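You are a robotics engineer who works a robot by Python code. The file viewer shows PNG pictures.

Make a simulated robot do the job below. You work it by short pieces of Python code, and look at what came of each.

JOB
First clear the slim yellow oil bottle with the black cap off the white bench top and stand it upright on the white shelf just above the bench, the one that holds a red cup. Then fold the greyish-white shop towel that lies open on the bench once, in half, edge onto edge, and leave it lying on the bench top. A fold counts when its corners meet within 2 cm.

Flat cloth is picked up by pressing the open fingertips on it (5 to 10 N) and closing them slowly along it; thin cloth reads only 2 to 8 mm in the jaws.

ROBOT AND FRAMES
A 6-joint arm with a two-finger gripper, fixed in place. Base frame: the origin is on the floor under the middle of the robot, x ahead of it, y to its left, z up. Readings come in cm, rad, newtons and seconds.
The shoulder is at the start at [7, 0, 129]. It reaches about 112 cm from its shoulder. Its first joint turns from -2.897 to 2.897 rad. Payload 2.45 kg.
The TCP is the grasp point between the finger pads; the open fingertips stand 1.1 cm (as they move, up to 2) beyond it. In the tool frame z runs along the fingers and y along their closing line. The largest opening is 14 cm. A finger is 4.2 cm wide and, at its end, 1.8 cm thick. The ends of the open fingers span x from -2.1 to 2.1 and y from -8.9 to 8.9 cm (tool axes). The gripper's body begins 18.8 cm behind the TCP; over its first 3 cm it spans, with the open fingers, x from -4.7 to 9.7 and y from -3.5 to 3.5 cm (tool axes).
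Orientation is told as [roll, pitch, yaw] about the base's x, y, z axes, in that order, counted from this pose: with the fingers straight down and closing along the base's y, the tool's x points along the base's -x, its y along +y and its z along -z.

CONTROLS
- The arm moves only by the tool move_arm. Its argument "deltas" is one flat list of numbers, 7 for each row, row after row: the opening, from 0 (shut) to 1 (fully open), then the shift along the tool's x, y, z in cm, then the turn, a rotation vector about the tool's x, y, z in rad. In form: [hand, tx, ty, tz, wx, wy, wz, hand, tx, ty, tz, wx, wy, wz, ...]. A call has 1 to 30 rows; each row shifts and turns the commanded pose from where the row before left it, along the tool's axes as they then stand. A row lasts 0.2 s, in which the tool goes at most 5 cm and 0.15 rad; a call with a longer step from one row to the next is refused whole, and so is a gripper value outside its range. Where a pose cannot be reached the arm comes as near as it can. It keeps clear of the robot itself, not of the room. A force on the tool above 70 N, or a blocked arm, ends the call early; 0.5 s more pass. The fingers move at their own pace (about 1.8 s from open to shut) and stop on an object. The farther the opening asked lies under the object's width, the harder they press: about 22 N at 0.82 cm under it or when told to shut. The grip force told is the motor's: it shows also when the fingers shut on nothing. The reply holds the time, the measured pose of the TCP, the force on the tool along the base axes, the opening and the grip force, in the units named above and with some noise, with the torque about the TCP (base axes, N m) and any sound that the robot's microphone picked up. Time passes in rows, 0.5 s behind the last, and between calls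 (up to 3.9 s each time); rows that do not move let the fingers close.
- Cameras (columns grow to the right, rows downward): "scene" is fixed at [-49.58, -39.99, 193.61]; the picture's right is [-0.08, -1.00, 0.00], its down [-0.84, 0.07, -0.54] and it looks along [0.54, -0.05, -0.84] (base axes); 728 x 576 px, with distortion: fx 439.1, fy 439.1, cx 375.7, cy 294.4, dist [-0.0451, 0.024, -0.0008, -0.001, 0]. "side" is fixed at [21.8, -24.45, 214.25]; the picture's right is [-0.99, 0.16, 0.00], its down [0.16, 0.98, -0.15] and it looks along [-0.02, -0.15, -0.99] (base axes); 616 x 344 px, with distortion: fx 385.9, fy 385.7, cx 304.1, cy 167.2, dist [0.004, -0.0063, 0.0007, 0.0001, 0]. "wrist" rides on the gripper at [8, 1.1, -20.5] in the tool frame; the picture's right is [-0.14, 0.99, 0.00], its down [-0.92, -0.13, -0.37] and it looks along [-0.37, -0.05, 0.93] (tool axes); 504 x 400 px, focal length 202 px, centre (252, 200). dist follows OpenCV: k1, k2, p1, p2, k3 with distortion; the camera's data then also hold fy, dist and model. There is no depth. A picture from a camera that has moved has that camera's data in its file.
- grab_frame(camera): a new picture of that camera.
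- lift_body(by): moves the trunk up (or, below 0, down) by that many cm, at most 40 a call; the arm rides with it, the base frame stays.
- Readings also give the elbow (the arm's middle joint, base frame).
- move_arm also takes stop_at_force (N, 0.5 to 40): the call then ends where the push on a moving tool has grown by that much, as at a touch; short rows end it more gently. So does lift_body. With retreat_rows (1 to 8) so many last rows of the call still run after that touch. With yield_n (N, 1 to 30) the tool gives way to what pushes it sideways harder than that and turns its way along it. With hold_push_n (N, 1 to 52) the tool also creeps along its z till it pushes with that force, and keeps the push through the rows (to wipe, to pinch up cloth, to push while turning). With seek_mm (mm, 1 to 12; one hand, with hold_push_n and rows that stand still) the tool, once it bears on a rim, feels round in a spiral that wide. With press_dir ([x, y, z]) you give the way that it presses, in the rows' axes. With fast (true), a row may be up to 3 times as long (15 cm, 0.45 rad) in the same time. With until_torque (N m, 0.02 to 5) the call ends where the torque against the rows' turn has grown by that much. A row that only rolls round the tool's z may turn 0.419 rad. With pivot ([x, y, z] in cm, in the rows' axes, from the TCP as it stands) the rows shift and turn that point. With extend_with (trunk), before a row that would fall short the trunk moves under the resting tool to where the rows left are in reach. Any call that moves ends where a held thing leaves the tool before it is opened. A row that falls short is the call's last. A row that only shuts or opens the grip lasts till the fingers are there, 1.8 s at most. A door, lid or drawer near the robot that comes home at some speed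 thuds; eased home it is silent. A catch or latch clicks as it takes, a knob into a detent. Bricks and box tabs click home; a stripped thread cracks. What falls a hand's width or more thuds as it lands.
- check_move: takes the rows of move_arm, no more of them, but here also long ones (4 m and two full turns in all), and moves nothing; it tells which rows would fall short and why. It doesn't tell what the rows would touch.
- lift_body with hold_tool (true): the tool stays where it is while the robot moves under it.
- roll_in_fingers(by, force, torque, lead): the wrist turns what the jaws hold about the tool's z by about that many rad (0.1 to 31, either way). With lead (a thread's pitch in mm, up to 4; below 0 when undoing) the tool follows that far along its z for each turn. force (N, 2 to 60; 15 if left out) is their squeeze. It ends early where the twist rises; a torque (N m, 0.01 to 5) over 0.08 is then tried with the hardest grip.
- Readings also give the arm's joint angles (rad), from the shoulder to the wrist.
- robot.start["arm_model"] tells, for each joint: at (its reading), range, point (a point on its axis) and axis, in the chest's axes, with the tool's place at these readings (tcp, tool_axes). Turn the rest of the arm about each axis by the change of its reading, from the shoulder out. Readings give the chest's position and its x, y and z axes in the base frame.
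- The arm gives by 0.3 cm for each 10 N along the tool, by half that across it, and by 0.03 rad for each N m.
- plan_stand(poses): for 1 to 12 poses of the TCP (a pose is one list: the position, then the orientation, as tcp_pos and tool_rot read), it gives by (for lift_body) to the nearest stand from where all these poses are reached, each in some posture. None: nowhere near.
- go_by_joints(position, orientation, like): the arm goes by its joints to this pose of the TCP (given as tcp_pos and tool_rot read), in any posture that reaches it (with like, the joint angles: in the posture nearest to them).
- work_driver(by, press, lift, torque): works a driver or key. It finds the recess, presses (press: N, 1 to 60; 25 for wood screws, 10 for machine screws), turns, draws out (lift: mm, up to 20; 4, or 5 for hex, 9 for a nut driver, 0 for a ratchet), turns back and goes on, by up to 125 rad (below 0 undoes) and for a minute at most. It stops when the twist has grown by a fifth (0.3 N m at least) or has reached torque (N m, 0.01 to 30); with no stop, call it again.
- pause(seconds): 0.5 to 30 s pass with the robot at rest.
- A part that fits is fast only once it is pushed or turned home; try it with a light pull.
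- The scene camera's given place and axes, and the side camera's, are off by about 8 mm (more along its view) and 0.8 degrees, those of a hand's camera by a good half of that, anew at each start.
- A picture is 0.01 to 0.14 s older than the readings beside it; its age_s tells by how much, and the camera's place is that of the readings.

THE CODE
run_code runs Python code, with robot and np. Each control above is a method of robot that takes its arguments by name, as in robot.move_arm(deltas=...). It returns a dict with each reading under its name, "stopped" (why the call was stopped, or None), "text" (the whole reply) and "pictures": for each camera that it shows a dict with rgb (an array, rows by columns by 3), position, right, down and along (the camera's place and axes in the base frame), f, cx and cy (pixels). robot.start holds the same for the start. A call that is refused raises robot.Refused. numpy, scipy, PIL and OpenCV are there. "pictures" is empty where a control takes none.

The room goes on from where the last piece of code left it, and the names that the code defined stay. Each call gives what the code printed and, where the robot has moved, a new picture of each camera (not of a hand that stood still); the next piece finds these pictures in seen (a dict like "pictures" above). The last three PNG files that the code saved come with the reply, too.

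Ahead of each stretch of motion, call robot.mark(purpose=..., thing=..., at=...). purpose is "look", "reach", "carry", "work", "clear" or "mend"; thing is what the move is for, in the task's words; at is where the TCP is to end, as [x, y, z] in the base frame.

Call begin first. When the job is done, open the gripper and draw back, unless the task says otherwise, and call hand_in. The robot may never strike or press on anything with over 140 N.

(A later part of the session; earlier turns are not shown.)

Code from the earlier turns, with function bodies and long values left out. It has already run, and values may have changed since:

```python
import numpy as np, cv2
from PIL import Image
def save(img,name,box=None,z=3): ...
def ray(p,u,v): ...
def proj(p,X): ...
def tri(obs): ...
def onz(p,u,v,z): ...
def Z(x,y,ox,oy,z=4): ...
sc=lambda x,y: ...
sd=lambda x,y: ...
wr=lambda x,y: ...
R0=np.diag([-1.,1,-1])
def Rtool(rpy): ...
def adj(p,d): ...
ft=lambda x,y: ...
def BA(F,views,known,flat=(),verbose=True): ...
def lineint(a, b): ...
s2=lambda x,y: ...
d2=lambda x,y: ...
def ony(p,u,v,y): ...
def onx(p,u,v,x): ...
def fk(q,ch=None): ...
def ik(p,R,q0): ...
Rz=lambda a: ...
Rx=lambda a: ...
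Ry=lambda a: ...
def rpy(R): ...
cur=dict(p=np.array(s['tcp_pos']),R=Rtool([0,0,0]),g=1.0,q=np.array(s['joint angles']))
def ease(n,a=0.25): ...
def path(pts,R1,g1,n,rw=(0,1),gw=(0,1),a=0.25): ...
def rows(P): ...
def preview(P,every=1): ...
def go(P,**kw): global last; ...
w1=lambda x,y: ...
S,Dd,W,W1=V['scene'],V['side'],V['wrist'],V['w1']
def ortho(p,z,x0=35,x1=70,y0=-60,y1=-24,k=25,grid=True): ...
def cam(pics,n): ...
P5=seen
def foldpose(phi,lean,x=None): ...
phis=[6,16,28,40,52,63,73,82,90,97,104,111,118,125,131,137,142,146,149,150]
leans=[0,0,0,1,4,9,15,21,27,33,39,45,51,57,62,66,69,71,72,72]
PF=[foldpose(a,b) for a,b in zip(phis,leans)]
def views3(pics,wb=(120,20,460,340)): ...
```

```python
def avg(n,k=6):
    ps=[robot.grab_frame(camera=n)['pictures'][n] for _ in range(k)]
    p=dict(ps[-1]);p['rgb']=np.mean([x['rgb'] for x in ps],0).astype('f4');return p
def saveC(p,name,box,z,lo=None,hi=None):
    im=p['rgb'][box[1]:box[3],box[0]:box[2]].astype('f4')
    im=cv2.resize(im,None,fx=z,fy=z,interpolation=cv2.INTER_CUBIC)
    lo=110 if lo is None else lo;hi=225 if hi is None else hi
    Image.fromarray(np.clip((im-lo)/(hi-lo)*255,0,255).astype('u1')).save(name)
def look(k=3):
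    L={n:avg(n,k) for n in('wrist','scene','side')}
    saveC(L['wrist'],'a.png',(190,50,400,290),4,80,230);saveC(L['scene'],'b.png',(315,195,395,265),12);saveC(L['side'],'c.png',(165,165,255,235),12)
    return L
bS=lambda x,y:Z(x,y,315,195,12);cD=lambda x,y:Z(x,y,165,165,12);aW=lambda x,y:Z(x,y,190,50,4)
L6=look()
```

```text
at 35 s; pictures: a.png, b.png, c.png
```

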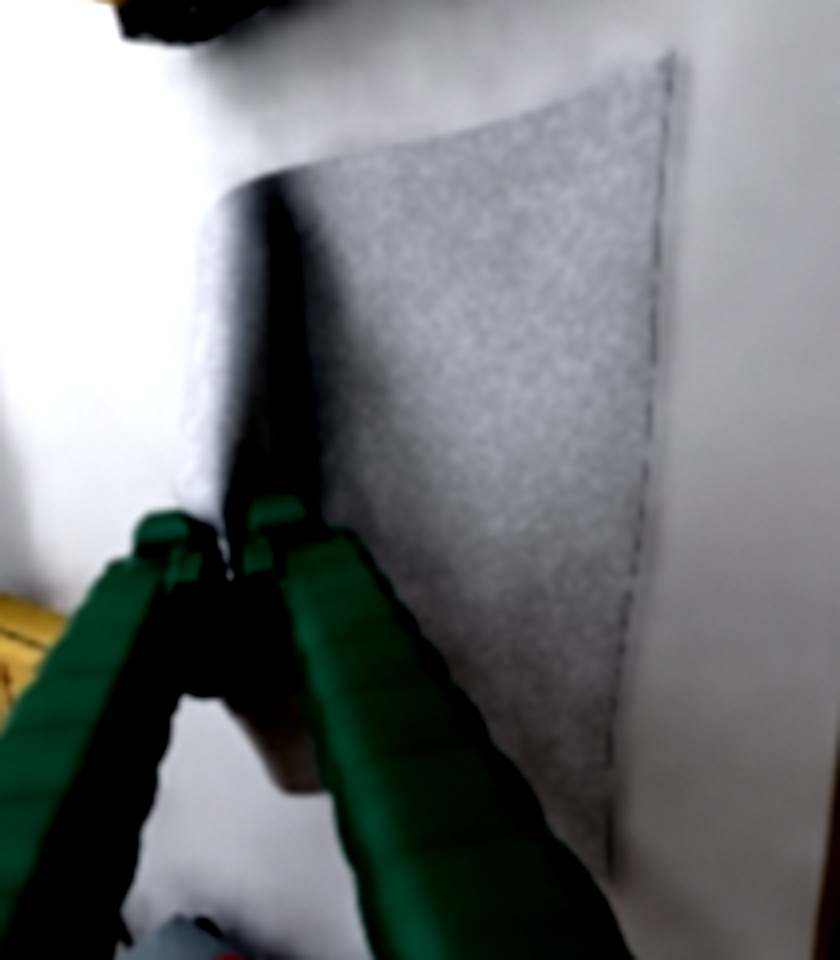

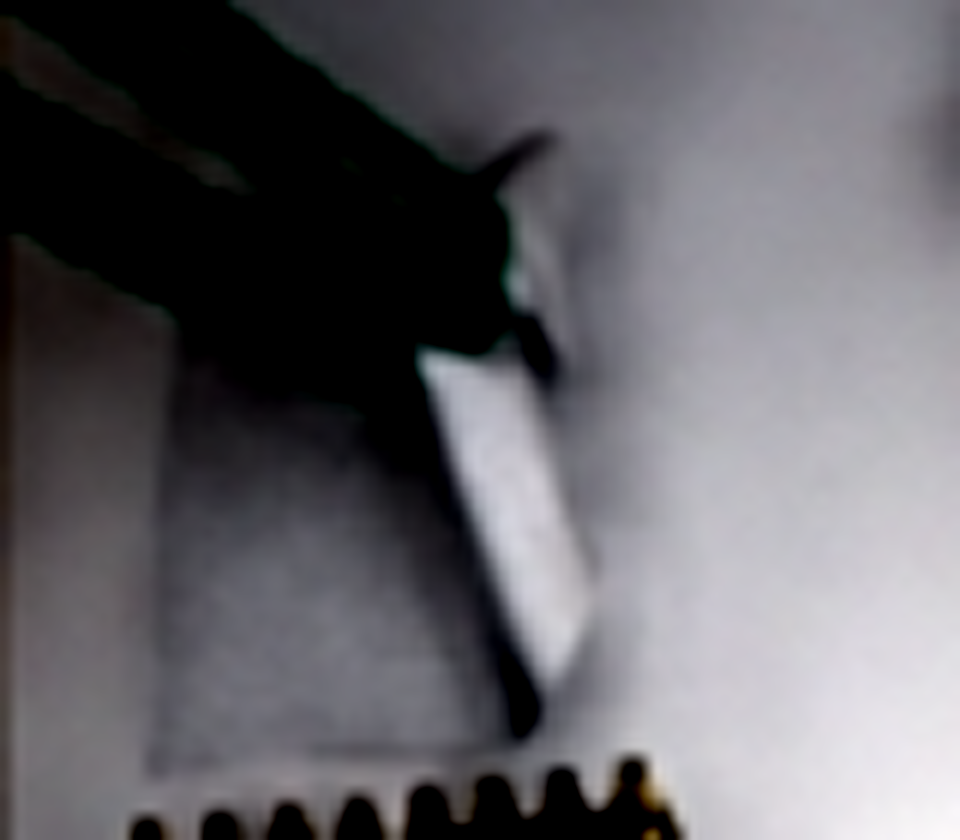

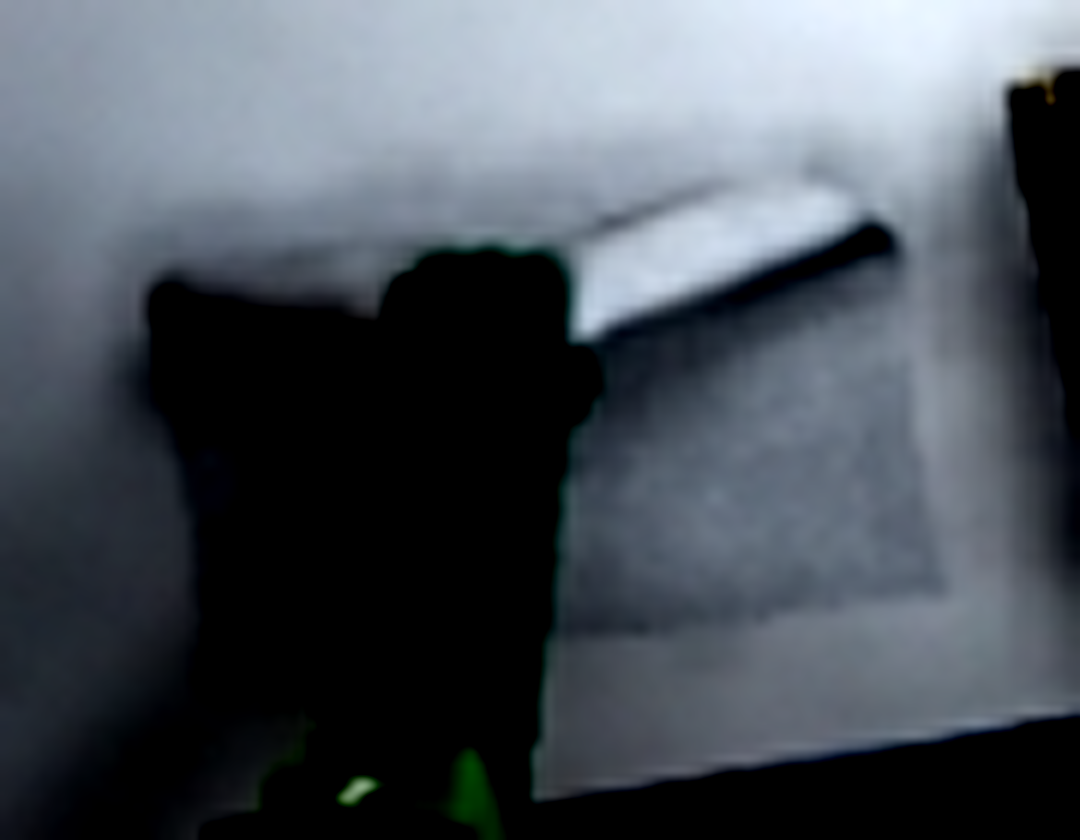

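```python
W6=cam(L6,'wrist')
print('near corner',tri([(S,*bS(597,575)),(Dd,*cD(815,178))]))
print('ridge end',tri([(S,*bS(545,690)),(Dd,*cD(870,218)),(W6,*aW(228,192))]))
print('foot',tri([(S,*bS(522,740)),(Dd,*cD(898,255)),(W6,*aW(280,172))]))
print('front near',tri([(S,*bS(150,777)),(Dd,*cD(946,594)),(W6,*aW(675,48))]))
print('far ridge end',tri([(S,*bS(553,135)),(Dd,*cD(165,280)),(W6,*aW(285,790))]))
print('front far',onz(W6,*aW(612,878),76.2))
```

```text
near corner (array([ 42.831937  , -44.5611489 ,  81.85671747]), [array([-1.1,  0.3]), array([-0.3, -1. ])])
ridge end (array([ 41.72350762, -43.25224247,  78.41220848]), [array([-0.2,  0.2]), array([ 0.5, -0. ]), array([-0.6,  2. ])])
foot (array([ 41.31131996, -42.42222817,  76.85856053]), [array([-0.6, -0. ]), array([ 0.3, -0.5]), array([0.1, 1.3])])
front near (array([ 41.2596652 , -32.01515113,  76.33372438]), [array([-0.5,  0. ]), array([0.9, 0.2]), array([-3.7,  5.2])])
far ridge end (array([ 62.70175832, -44.88940984,  78.40657528]), [array([-0.2,  0.4]), array([-0.5,  0.2]), array([-0.8, -0.6])])
front far [ 62.81788677 -32.83231006  76.2       ]
at 35 s; pictures: none, as the robot has not moved
```

```python
robot.mark(purpose='work',thing='shop towel',at=PF[-1][0].round(1).tolist())
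r=go(PF[12:19])
def look(k=3,lo=60,hi=235):
    L={n:avg(n,k) for n in('wrist','scene','side')}
    saveC(L['wrist'],'a.png',(190,50,400,290),4,lo-30,hi);saveC(L['scene'],'b.png',(315,195,395,265),12,lo,hi);saveC(L['side'],'c.png',(165,165,255,235),12,lo,hi)
    return L
L7=look()
```

```text
clock: 36.5
tcp_pos: [52.11, -36.58, 79.93]
tool_rot: [-1.25, 0.002, -0.021]
wrist_force: [0.7, 0.1, -0.1]
moment: [0.0, 0.04, 0.0]
opening: 0.24
gripper_force: 3.4
joint angles: [0.136, 1.491, 0.0, 1.644, -1.682, 1.251, 1.56]
elbow: [48.6, -5.9, 128.56]
joints allow a turn about the tool's z of: [1.396, -4.538]
trunk travel left (down, up): [-10.0, 13.0]
chest position: [3.98, 0.08, 129.03]
chest axes: [[1.0, 0.0, 0.0], [0.0, 1.0, 0.0001], [0.0, -0.0001, 1.0]]
cmd [ 52.01 -36.6   80.12] [-1.257  0.    -0.021]
at 37 s; pictures: scene, wrist, side, a.png, b.png, c.png
```

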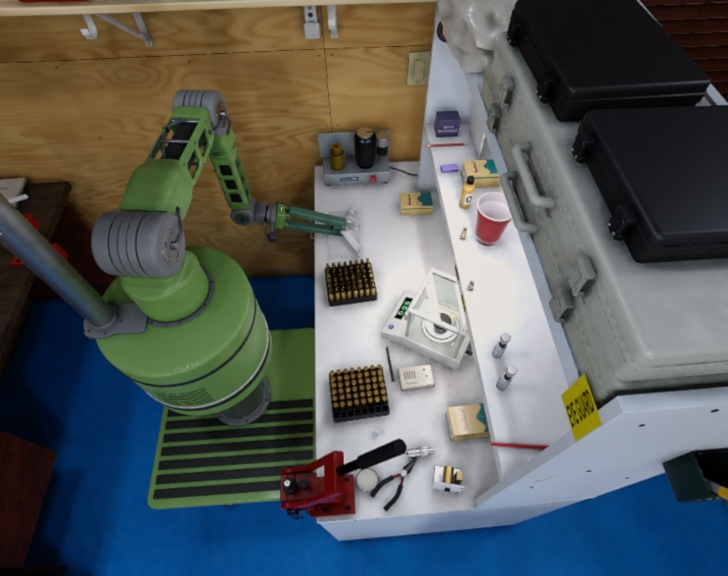

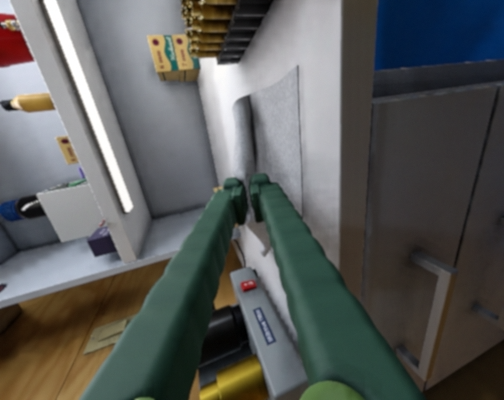

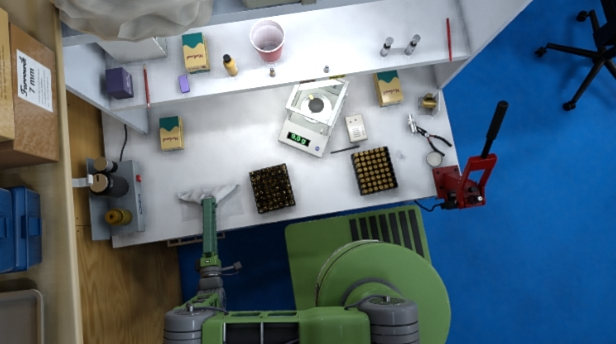

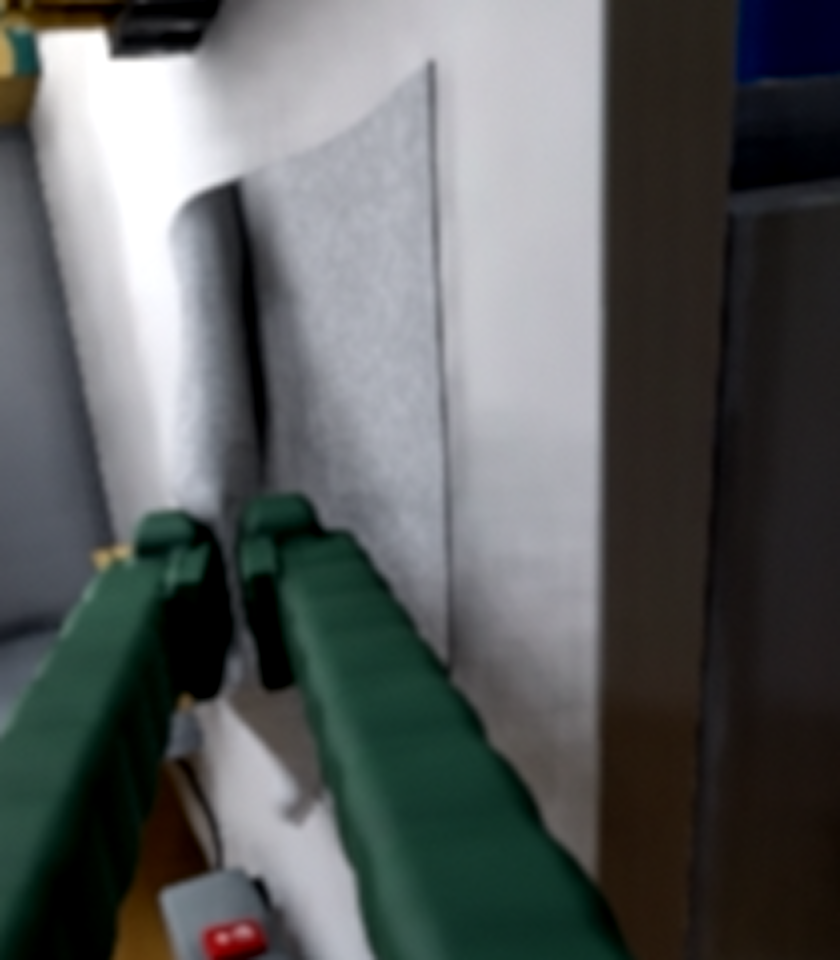

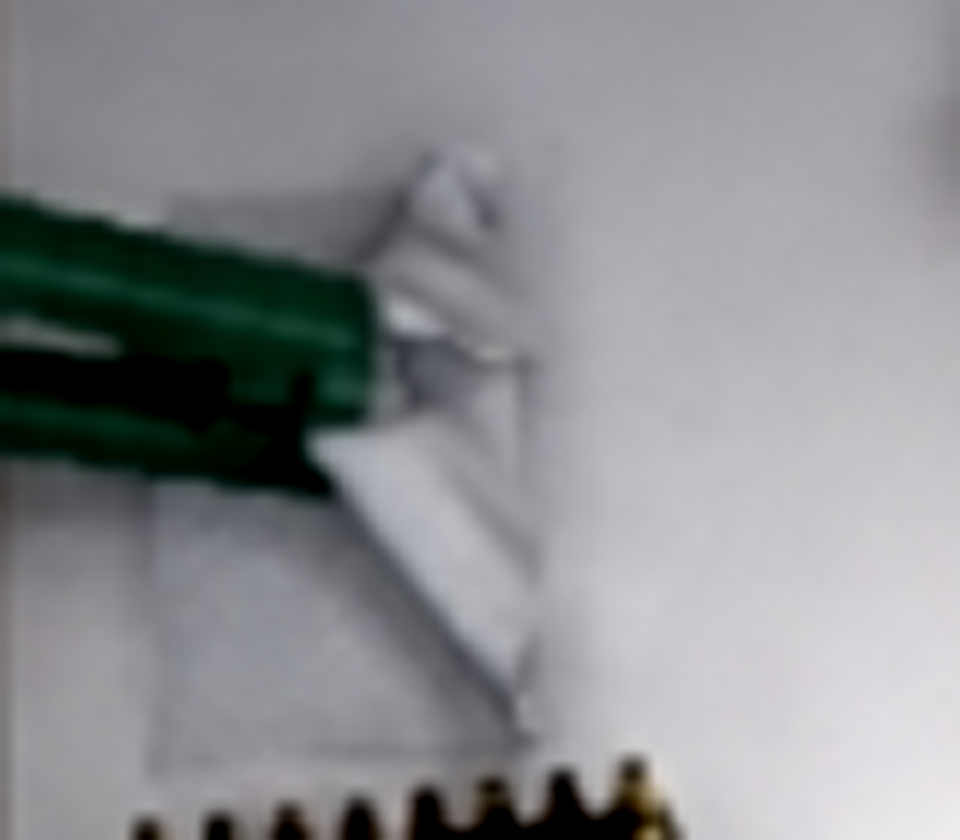

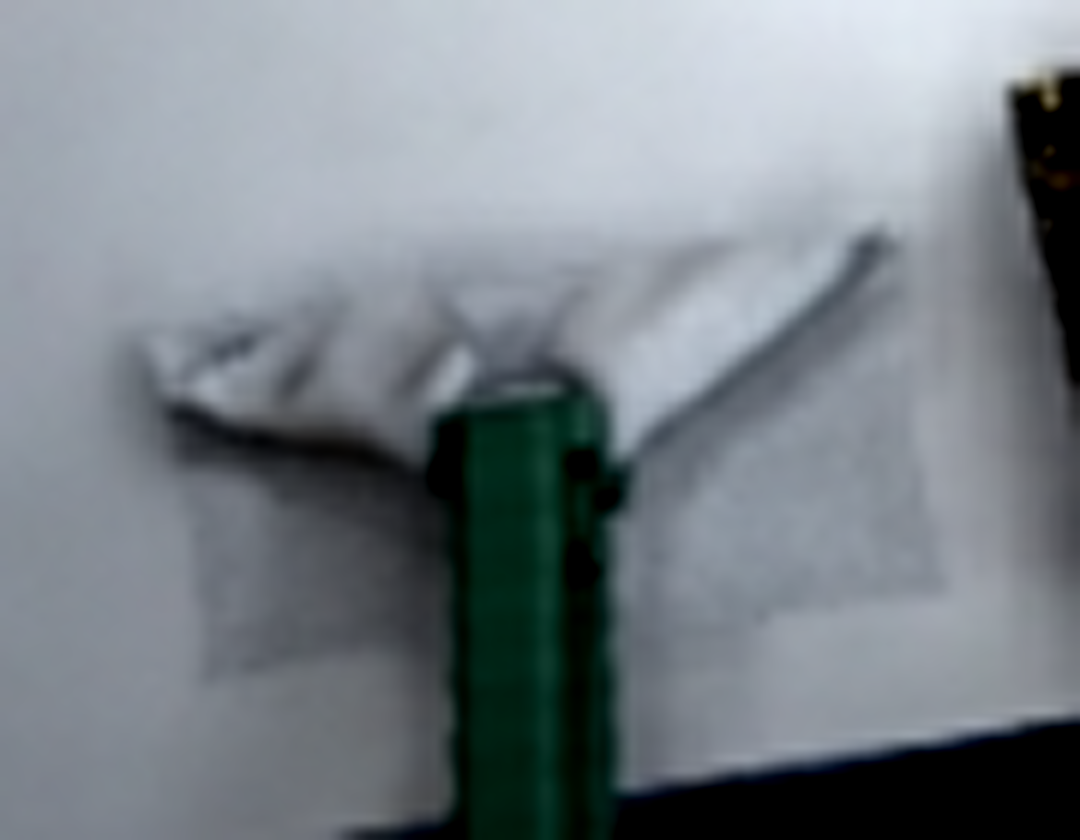

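```python
import time,os
print(os.cpu_count())
L7={n:avg(n,12) for n in('wrist','scene','side')}
def sharp(p,box,z,lo,hi,name):
    g=p['rgb'].mean(2).astype('f4')
    g=g+1.2*(g-cv2.GaussianBlur(g,(0,0),1.2))
    im=cv2.resize(g[box[1]:box[3],box[0]:box[2]],None,fx=z,fy=z,interpolation=cv2.INTER_LANCZOS4)
    Image.fromarray(np.clip((im-lo)/(hi-lo)*255,0,255).astype('u1')).save(name)
sharp(L7['scene'],(315,195,395,265),12,120,215,'b.png');sharp(L7['side'],(165,165,255,235),12,110,215,'c.png')
for u in[(590,285),(430,275),(340,295),(740,245),(885,235),(140,345)]:print(u,onz(Dd,*cD(*u),77).round(1))
```

```text
2
(590, 285) [ 50.6 -42.9  77. ]
(430, 275) [ 55.2 -44.   77. ]
(340, 295) [ 57.9 -43.8  77. ]
(740, 245) [ 46.  -43.3  77. ]
(885, 235) [ 41.7 -42.9  77. ]
(140, 345) [ 63.9 -43.3  77. ]
at 37 s; pictures: b.png, c.png
```

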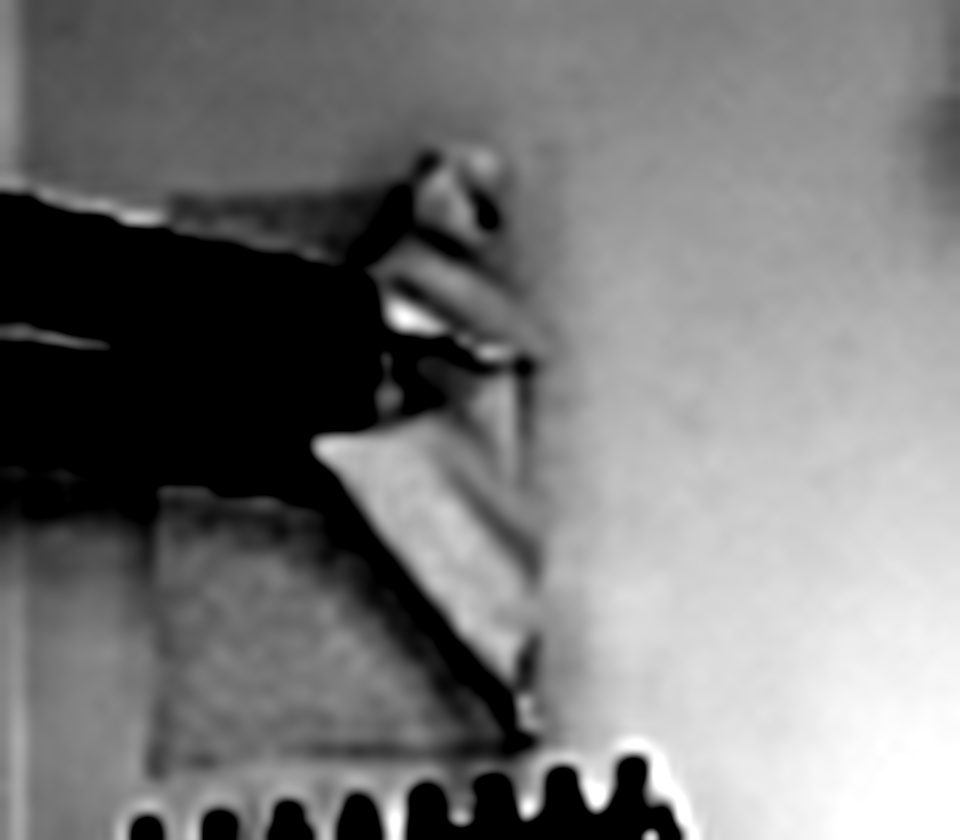

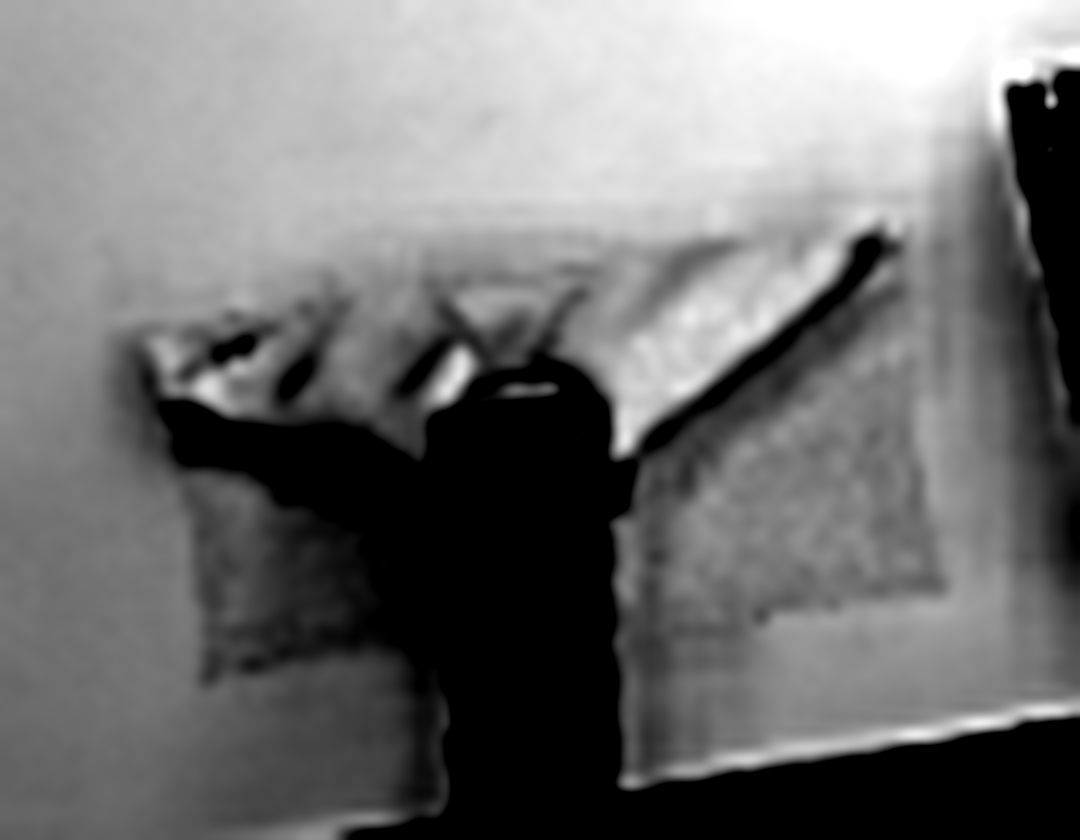

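```python
src=r'''
import numpy as np, scipy.sparse as sp, scipy.sparse.linalg as spl, pickle
from scipy.spatial import cKDTree
from scipy.spatial.transform import Rotation as Rot
# scratch cloth model (cm, s, unit areal density): projective dynamics, table friction, layer contact
G=981.
class Cloth:
    def __init__(s,N=19,L=21.8,Lg=1.0,mu=0.5,muc=0.6,shear=0.1,dt=1/150,org=(41.0,-52.2),th=0.3):
        s.N=N;h=L/(N-1);s.h=h;s.dt=dt;s.mu=mu;s.muc=muc;s.th=th
        I,J=np.meshgrid(np.arange(N),np.arange(N),indexing='ij')
        s.uv=np.c_[I.ravel()*h,J.ravel()*h];s.x=np.c_[s.uv+org,np.zeros(N*N)];s.v=np.zeros_like(s.x)
        id=lambda i,j:i*N+j
        w=np.ones(N);w[[0,-1]]=.5;s.m=np.outer(w,w).ravel()*h*h
        E=[];K=[];T=[];ks=6e5
        for i in range(N):
            for j in range(N):
                if i<N-1:E.append((id(i,j),id(i+1,j)));K.append(ks)
                if j<N-1:E.append((id(i,j),id(i,j+1)));K.append(ks)
                if i<N-1 and j<N-1:
                    a,b,c,d=id(i,j),id(i+1,j),id(i+1,j+1),id(i,j+1)
                    E+=[(a,c),(b,d)];K+=[ks*shear]*2
                    T+=[(a,b,c),(a,c,d)] if (i+j)%2 else [(a,b,d),(b,c,d)]
        s.E=np.array(E);s.K=np.array(K);s.T=np.array(T);n=N*N;ne=len(E)
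        s.Dm=sp.csr_matrix((np.tile([1.,-1],ne),(np.repeat(np.arange(ne),2),s.E.ravel())),(ne,n))
        s.l0=np.linalg.norm(s.Dm@s.x,axis=1)
        d2=sp.diags([1,-2,1],[0,1,2],(N-2,N))/h**2;d1=sp.diags([-1,1],[0,1],(N-1,N))/h;Wd=sp.diags(np.sqrt(w))
        Bm=sp.vstack([sp.kron(d2,Wd),sp.kron(Wd,d2),2**.5*sp.kron(d1,d1)])
        s.Kb=(G*Lg**3*h*h*(Bm.T@Bm)).tocsr()
        s.DK=(s.Dm.T@sp.diags(s.K)).tocsr()
        s.pins=None;s.anchor=s.x[:,:2].copy();s.pairs={}
        s.cen=None
    def contacts(s):
        x=s.x;c=x[s.T].mean(1)
        dd,ii=cKDTree(c).query(x,k=14,distance_upper_bound=s.h*.75+s.th+.3)
        vi=np.repeat(np.arange(len(x)),14);ti=ii.ravel();ok=ti<len(c);vi,ti=vi[ok],ti[ok]
        ok=np.linalg.norm(s.uv[vi]-s.uv[s.T[ti]].mean(1),axis=1)>1.55*s.h
        return vi[ok],ti[ok]
    def step(s,sub,pin=None,tgt=None):
        dt=s.dt/sub;vi,ti=s.contacts();tt=s.T[ti];m=s.m[:,None];n=len(s.x)
        key=vi*10000+ti
        a,b,c=s.x[tt[:,0]],s.x[tt[:,1]],s.x[tt[:,2]]
        nn=np.cross(b-a,c-a);nn/=np.linalg.norm(nn,axis=1)[:,None]+1e-9
        p=s.x[vi]-a;e1=b-a;e2=c-a;d11=(e1*e1).sum(1);d12=(e1*e2).sum(1);d22=(e2*e2).sum(1);p1=(p*e1).sum(1);p2=(p*e2).sum(1);de=d11*d22-d12**2+1e-9
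        w1=(d22*p1-d12*p2)/de;w2=(d11*p2-d12*p1)/de;w=np.c_[1-w1-w2,w1,w2];dist=(p*nn).sum(1)
        sg=np.array([s.pairs.get(k,np.sign(d)) for k,d in zip(key.tolist(),dist.tolist())])
        ok=(w.min(1)>-.03)&(np.abs(dist)<s.th+.3)
        s.pairs=dict(zip(key[ok].tolist(),sg[ok].tolist()))
        vi,tt,w,nn=vi[ok],tt[ok],w[ok],nn[ok]*sg[ok][:,None];k=len(vi)
        if k:
            C=sp.csr_matrix((np.c_[np.ones(k),-w].ravel(),(np.repeat(np.arange(k),4),np.c_[vi,tt].ravel())),(k,n));CT=C.T.tocsr()
        if pin is not None:vp=(tgt-s.x[pin])/s.dt
        for _ in range(sub):
            d=s.Dm@s.x;l=np.sqrt((d*d).sum(1));u=d/l[:,None]
            rate=((s.Dm@s.v)*u).sum(1)
            f=-s.DK@(u*(l-s.l0+rate*dt*.3)[:,None])-s.Kb@s.x-m*s.v*12
            f[:,2]-=s.m*G
            if k:
                r=C@s.x;rv=C@s.v;pen=s.th-(r*nn).sum(1);vn=(rv*nn).sum(1)
                fn=np.maximum(0,2e4*pen-30*vn)*(pen>0);vt=rv-vn[:,None]*nn;sv=np.sqrt((vt*vt).sum(1))+1e-9
                f+=CT@(fn[:,None]*nn-vt*np.minimum(s.muc*fn/sv,.08*s.h**2/dt)[:,None])
            s.v+=dt*f/m
            dv=np.maximum(0,-s.x[:,2]/dt-s.v[:,2]);s.v[:,2]+=dv
            sv=np.sqrt((s.v[:,:2]**2).sum(1))+1e-12;s.v[:,:2]*=np.maximum(0,1-s.mu*dv/sv)[:,None]
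            if pin is not None:s.v[pin]=vp
            s.x+=dt*s.v
    def run(s,T,pin=None,fn=None,sub=22):
        k=int(T/s.dt)
        for i in range(k):s.step(sub,pin,None if pin is None else fn((i+1)/k))
    def corners(s):
        N=s.N;return s.x[[0,N*(N-1),N-1,N*N-1]]
def RR(lean,yaw=0):return Rot.from_euler('xz',[-lean,yaw],degrees=True).as_matrix()
def pinch(c,cen,dirn,op,T=.6):
    # jaws close along dirn about cen; returns pins and their places relative to the tip
    d=np.r_[dirn,0]/np.linalg.norm(dirn);e=np.cross(d,[0,0,1]);C=np.r_[cen,0]
    r=c.x-C;a=r@d;b=r@e
    pin=np.where((np.abs(b)<2.0)&(np.abs(a)<op/2+.6)&(c.x[:,2]<2.5))[0];a,b,z0=a[pin],b[pin],c.x[pin,2]
    def shape(t):
        g=op/2*(1-t)+.17*t;H=np.sqrt(max(0,(op/2)**2-g*g));aa=np.abs(a)
        return C+b[:,None]*e+(np.sign(a)*np.where(aa<op/2,aa/(op/2)*g,g+(aa-op/2)*.6**t))[:,None]*d+(z0*(1-t)+np.maximum(0,1-aa/(op/2))*H)[:,None]*np.array([0,0,1.])
    c.run(T,pin,shape);return pin,shape(1)-C
def carry(c,pin,rel,fn,T):
    def f(t):
        p,R=fn(t);return p+rel@R.T
    c.run(T,pin,f)
def draw(x,T,name=None,k=14):
    import cv2
    ims=[]
    for view in(0,1):
        im=np.full((int(42*k) if view==0 else int(15*k),int(36*k),3),255,'u1')
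        P=x[T];n=np.cross(P[:,1]-P[:,0],P[:,2]-P[:,0]);n/=np.linalg.norm(n,axis=1)[:,None]+1e-9
        if view==0:uv=np.stack([(P[...,0]-34)*k,(-24-P[...,1])*k],-1);dep=P[...,2].mean(1);fac=n[:,2]
        else:uv=np.stack([(-26-P[...,1])*k,(14-P[...,2])*k],-1);dep=-P[...,0].mean(1);fac=-n[:,0]
        for i in np.argsort(dep):
            sh=.45+.55*abs(n[i]@[-.35,.25,.9]);col=np.array([150,190,255] if fac[i]>0 else [255,190,130])*sh
            cv2.fillConvexPoly(im,(uv[i]*16).astype('i4'),col.tolist(),cv2.LINE_AA,4)
        N=int(len(x)**.5)
        for j,col in zip([0,N*(N-1),N-1,N*N-1],[(255,0,0),(0,160,0),(120,0,0),(0,70,0)]):
            q=((x[j,0]-34)*k,(-24-x[j,1])*k) if view==0 else ((-26-x[j,1])*k,(14-x[j,2])*k)
            cv2.circle(im,(int(q[0]),int(q[1])),4,col,-1)
        ims.append(im)
    return np.vstack(ims)
'''
open('scratch_cloth.py','w').write(src)
import importlib,sys,copy
sys.path.insert(0,'.')
import scratch_cloth as sc_;importlib.reload(sc_)
def arcfn(i0,i1):
    ph=np.r_[0,phis];ln=np.r_[0,leans]
    def f(t):
        i=i0+(i1-i0)*t;a=np.radians(np.interp(i,np.arange(len(ph)),ph));l=np.interp(i,np.arange(len(ph)),ln)
        return np.array([51.7,-43.3-5.6*np.cos(a),6.6*np.sin(a)]),sc_.RR(l)
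    return f
t0=time.time()
c=sc_.Cloth(Lg=0.9,org=(41,-52.2));ims=[]
pin,rel=sc_.pinch(c,[51.7,-48.9],[0,1],4.2);ims.append(sc_.draw(c.x,c.T));print(c.corners().round(1),time.time()-t0)
sc_.carry(c,pin,rel,arcfn(0,12),1.2);ims.append(sc_.draw(c.x,c.T));print(c.corners().round(1))
sc_.carry(c,pin,rel,arcfn(12,19),.8);ims.append(sc_.draw(c.x,c.T));print(c.corners().round(1),time.time()-t0)
Image.fromarray(np.hstack(ims)).save('a.png')
```

```text
[[ 41.5 -52.7   0. ]
 [ 62.3 -52.7   0. ]
 [ 41.1 -31.    0. ]
 [ 62.7 -31.    0. ]] 1.3290143013000488
[[ 51.  -45.7   0. ]
 [ 52.8 -45.7   0. ]
 [ 40.9 -32.    0. ]
 [ 62.9 -32.    0. ]]
[[ 45.8 -43.9   0. ]
 [ 58.  -43.9   0. ]
 [ 41.  -32.    0. ]
 [ 62.8 -32.    0. ]] 5.436920881271362
at 37 s; pictures: a.png
```

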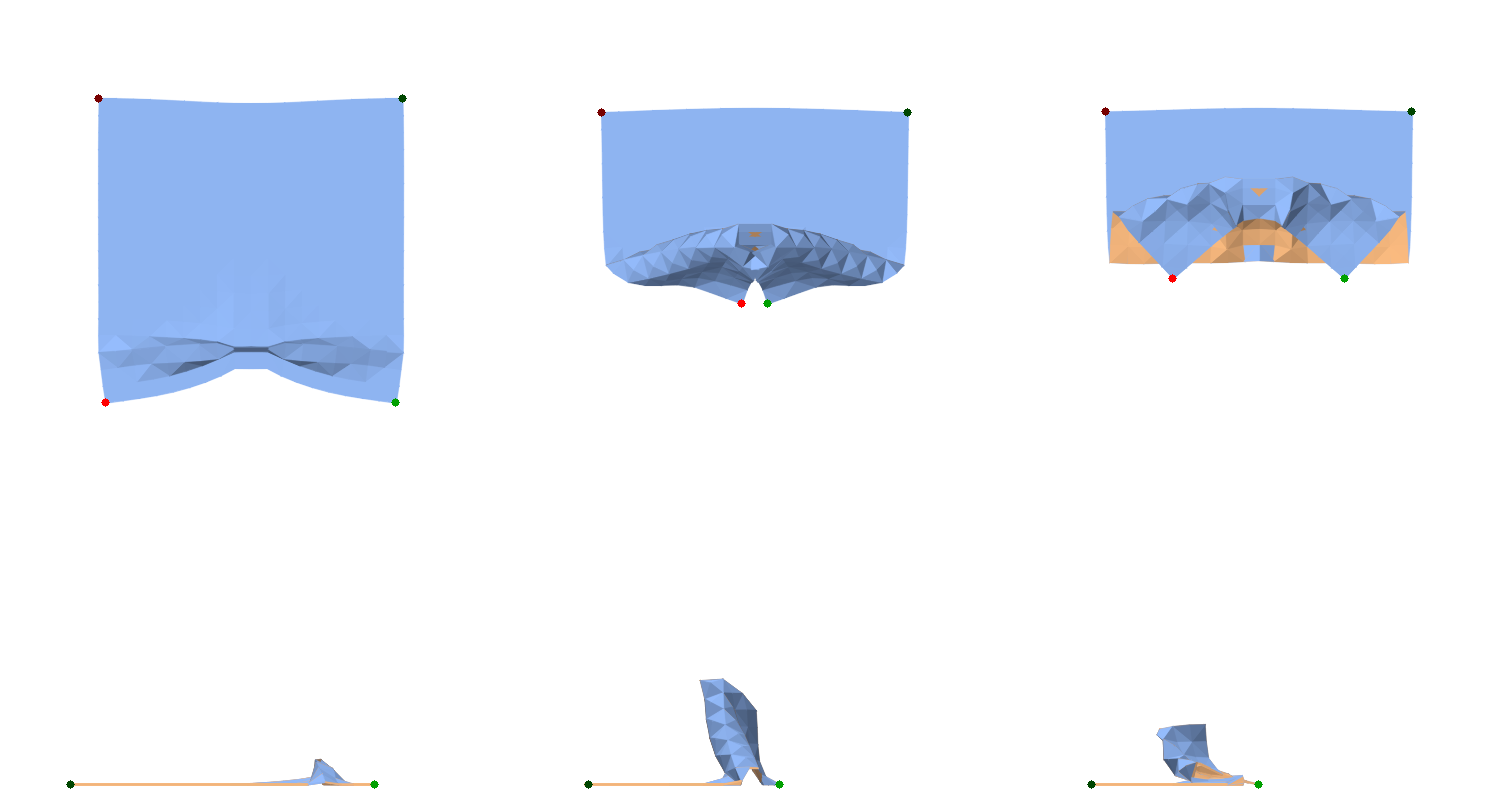

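```python
src=src.replace("ks=6e5","ks=KS").replace("G=981.","G=981.;KS=3e6").replace("sub=22","sub=50").replace("rate*dt*.3","rate*dt*.2")
open('scratch_cloth.py','w').write(src);importlib.reload(sc_)
def camdraw(x,T,p,box,z):
    im=np.full(((box[3]-box[1])*z,(box[2]-box[0])*z,3),255,'u1')
    Xw=x+[0,0,76.25];uv=(proj(p,Xw)-box[:2]+.5)*z-.5;P=Xw[T]
    n=np.cross(P[:,1]-P[:,0],P[:,2]-P[:,0]);n/=np.linalg.norm(n,axis=1)[:,None]+1e-9
    vd=p['position']-P.mean(1);fac=(n*vd).sum(1)
    for i in np.argsort(-np.linalg.norm(vd,axis=1)):
        sh=.55+.45*(n[i]*np.sign(fac[i]))@[-.5,-.4,.77];col=np.array([150,190,255] if fac[i]>0 else [255,190,130])*sh
        cv2.fillConvexPoly(im,(uv[T[i]]*16).astype('i4'),col.tolist(),cv2.LINE_AA,4)
    return im
bx1=np.array([315,195,395,265]);bx2=np.array([165,165,255,235])
def real(p,box,z):return np.clip((cv2.resize(p['rgb'][box[1]:box[3],box[0]:box[2]].astype('f4'),None,fx=z,fy=z,interpolation=cv2.INTER_CUBIC)-80)*1.7,0,255).astype('u1')
rowsim=[np.hstack([real(P5['scene'],bx1,4),real(L6['scene'],bx1,4),real(L6['side'],bx2,4),real(L7['scene'],bx1,4),real(L7['side'],bx2,4)])]
models={};t0=time.time()
for Lg in(0.8,1.1,1.45):
    c=sc_.Cloth(Lg=Lg,mu=.4,shear=.3,org=(41,-52.2));ims=[]
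    pin,rel=sc_.pinch(c,[51.7,-48.9],[0,1],4.2);ims.append(camdraw(c.x,c.T,S,bx1,4));print(Lg,c.corners().round(1).tolist())
    sc_.carry(c,pin,rel,arcfn(0,12),1.5);ims+=[camdraw(c.x,c.T,S,bx1,4),camdraw(c.x,c.T,Dd,bx2,4)];print(c.corners().round(1).tolist())
    sc_.carry(c,pin,rel,arcfn(12,19),1.0);ims+=[camdraw(c.x,c.T,S,bx1,4),camdraw(c.x,c.T,Dd,bx2,4)];print(c.corners().round(1).tolist(),time.time()-t0)
    rowsim.append(np.hstack(ims));models[Lg]=(c,pin,rel)
Image.fromarray(np.vstack(rowsim)).save('a.png')
```

```text
Traceback (most recent call last):
  File "code27", line 3, in <module>
    open('scratch_cloth.py','w').write(src);importlib.reload(sc_)
                                            ~~~~~~~~~~~~~~~~^^^^^
ImportError: module scratch_cloth not in sys.modules
at 37 s; pictures: none, as the robot has not moved
```

```python
import types
def load(src):
    m=types.ModuleType('sc');exec(src,m.__dict__);return m
sc_=load(src)
def camdraw(x,T,p,box,z):
    im=np.full(((box[3]-box[1])*z,(box[2]-box[0])*z,3),255,'u1')
    Xw=x+[0,0,76.25];uv=(proj(p,Xw)-box[:2]+.5)*z-.5;P=Xw[T]
    n=np.cross(P[:,1]-P[:,0],P[:,2]-P[:,0]);n/=np.linalg.norm(n,axis=1)[:,None]+1e-9
    vd=p['position']-P.mean(1);fac=(n*vd).sum(1)
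    for i in np.argsort(-np.linalg.norm(vd,axis=1)):
        sh=.55+.45*(n[i]*np.sign(fac[i]))@[-.5,-.4,.77];col=np.array([150,190,255] if fac[i]>0 else [255,190,130])*sh
        cv2.fillConvexPoly(im,(uv[T[i]]*16).astype('i4'),col.tolist(),cv2.LINE_AA,4)
    return im
bx1=np.array([315,195,395,265]);bx2=np.array([165,165,255,235])
def real(p,box,z):return np.clip((cv2.resize(p['rgb'][box[1]:box[3],box[0]:box[2]].astype('f4'),None,fx=z,fy=z,interpolation=cv2.INTER_CUBIC)-80)*1.7,0,255).astype('u1')
rowsim=[np.hstack([real(P5['scene'],bx1,4),real(L6['scene'],bx1,4),real(L6['side'],bx2,4),real(L7['scene'],bx1,4),real(L7['side'],bx2,4)])]
models={};t0=time.time()
for Lg in(0.8,1.1,1.45):
    c=sc_.Cloth(Lg=Lg,mu=.4,shear=.3,org=(41,-52.2));ims=[]
    pin,rel=sc_.pinch(c,[51.7,-48.9],[0,1],4.2);ims.append(camdraw(c.x,c.T,S,bx1,4));print(Lg,c.corners().round(1).tolist())
    sc_.carry(c,pin,rel,arcfn(0,12),1.5);ims+=[camdraw(c.x,c.T,S,bx1,4),camdraw(c.x,c.T,Dd,bx2,4)];print(c.corners().round(1).tolist())
    sc_.carry(c,pin,rel,arcfn(12,19),1.0);ims+=[camdraw(c.x,c.T,S,bx1,4),camdraw(c.x,c.T,Dd,bx2,4)];print(c.corners().round(1).tolist(),time.time()-t0)
    rowsim.append(np.hstack(ims));models[Lg]=(c,pin,rel)
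Image.fromarray(np.vstack(rowsim)).save('a.png')
```

```text
0.8 [[41.1, -51.2, 0.0], [62.7, -51.2, 0.0], [41.0, -31.8, 0.0], [62.8, -31.8, 0.0]]
[[43.9, -42.8, 0.9], [59.9, -42.8, 0.9], [41.0, -32.5, 0.0], [62.8, -32.5, 0.0]]
[[43.1, -41.6, 1.1], [60.7, -41.6, 1.1], [41.0, -32.5, 0.0], [62.8, -32.5, 0.0]] 12.94339919090271
1.1 [[41.2, -51.3, 0.0], [62.6, -51.3, -0.0], [41.0, -31.8, 0.0], [62.8, -31.8, 0.0]]
[[42.9, -41.5, 1.5], [60.9, -41.5, 1.5], [41.0, -32.6, 0.0], [62.8, -32.6, 0.0]]
[[42.1, -37.8, 0.6], [61.7, -37.8, 0.6], [41.0, -32.6, 0.0], [62.8, -32.6, 0.0]] 24.904828548431396
1.45 [[41.3, -51.8, 0.0], [62.5, -51.8, 0.0], [41.0, -31.8, 0.0], [62.8, -31.8, 0.0]]
[[42.7, -41.6, 1.5], [61.1, -41.6, 1.5], [41.0, -32.6, 0.0], [62.8, -32.6, 0.0]]
[[42.0, -37.9, 0.5], [61.8, -37.9, 0.5], [41.0, -32.6, 0.0], [62.8, -32.6, 0.0]] 40.415783643722534
at 37 s; pictures: a.png
```

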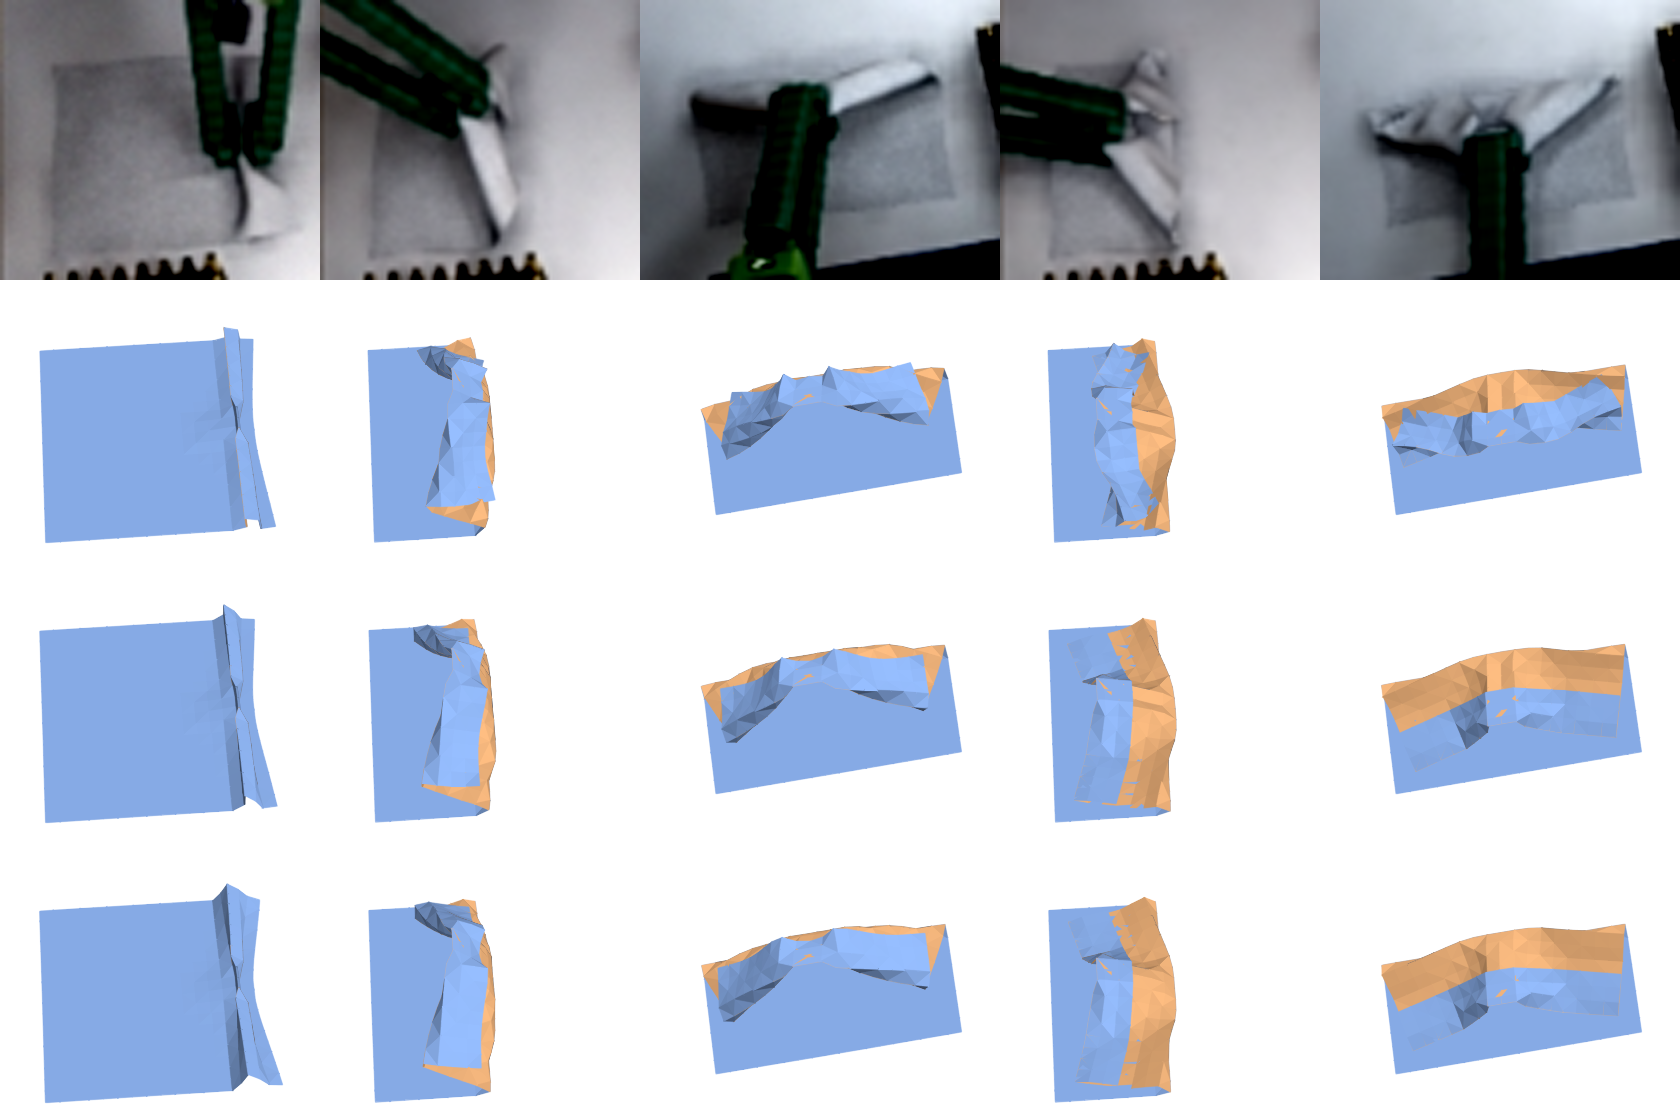

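```python
src=src.replace("KS=3e6","KS=1.5e6").replace("sub=50","sub=30");sc_=load(src)
rowsim=rowsim[:1];models={};t0=time.time()
for Lg,sh in((0.7,.003),(1.0,.003),(1.3,.003),(1.0,.015),(1.3,.015)):
    c=sc_.Cloth(Lg=Lg,mu=.4,shear=sh,org=(41,-52.2));ims=[]
    pin,rel=sc_.pinch(c,[51.7,-48.9],[0,1],4.2);ims.append(camdraw(c.x,c.T,S,bx1,4));print(Lg,sh,c.corners().round(1).tolist())
    sc_.carry(c,pin,rel,arcfn(0,12),1.5);ims+=[camdraw(c.x,c.T,S,bx1,4),camdraw(c.x,c.T,Dd,bx2,4)];print(c.corners().round(1).tolist())
    sc_.carry(c,pin,rel,arcfn(12,19),1.0);ims+=[camdraw(c.x,c.T,S,bx1,4),camdraw(c.x,c.T,Dd,bx2,4)];print(c.corners().round(1).tolist(),time.time()-t0)
    rowsim.append(np.hstack(ims));models[Lg,sh]=(c,pin,rel)
Image.fromarray(np.vstack(rowsim)).save('a.png')
```

```text
0.7 0.003 [[41.6, -52.2, 0.0], [62.2, -52.2, 0.0], [41.2, -30.4, 0.0], [62.6, -30.4, 0.0]]
[[50.1, -46.3, 0.0], [53.7, -46.3, 0.0], [41.2, -30.8, 0.0], [62.6, -30.8, 0.0]]
[[49.4, -46.1, 0.0], [54.3, -46.0, 0.0], [41.2, -30.8, 0.0], [62.6, -30.8, 0.0]] 11.522621393203735
1.0 0.003 [[41.6, -52.2, 0.0], [62.2, -52.2, 0.0], [41.2, -30.4, 0.0], [62.6, -30.4, 0.0]]
[[49.9, -46.5, 0.0], [53.9, -46.5, 0.0], [41.2, -30.7, 0.0], [62.6, -30.7, 0.0]]
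[[49.1, -46.2, 0.0], [54.7, -46.2, 0.0], [41.2, -30.7, 0.0], [62.6, -30.7, 0.0]] 22.47100520133972
1.3 0.003 [[41.6, -52.2, 0.0], [62.2, -52.2, 0.0], [41.2, -30.4, 0.0], [62.6, -30.4, 0.0]]
[[50.0, -46.9, 0.0], [53.8, -46.9, 0.0], [41.2, -30.7, 0.0], [62.6, -30.7, 0.0]]
[[50.0, -46.3, 0.0], [53.8, -46.3, 0.0], [41.2, -30.6, 0.0], [62.6, -30.6, 0.0]] 34.367785930633545
1.0 0.015 [[41.5, -52.4, 0.0], [62.3, -52.4, 0.0], [41.1, -30.6, 0.0], [62.7, -30.6, 0.0]]
[[51.1, -46.1, 0.0], [52.7, -45.9, 0.0], [41.0, -31.9, 0.0], [62.8, -31.9, 0.0]]
[[50.7, -45.4, 0.0], [53.1, -45.1, 0.0], [41.0, -31.8, 0.0], [62.8, -31.8, 0.0]] 44.54554033279419
1.3 0.015 [[41.5, -52.4, 0.0], [62.3, -52.4, 0.0], [41.1, -30.6, 0.0], [62.7, -30.6, 0.0]]
[[50.7, -46.4, 0.0], [53.0, -46.3, 0.0], [41.0, -31.7, 0.0], [62.8, -31.7, 0.0]]
[[50.6, -45.1, 0.0], [53.5, -45.1, 0.0], [41.0, -31.7, 0.0], [62.8, -31.7, 0.0]] 56.17676568031311
at 37 s; pictures: a.png
```

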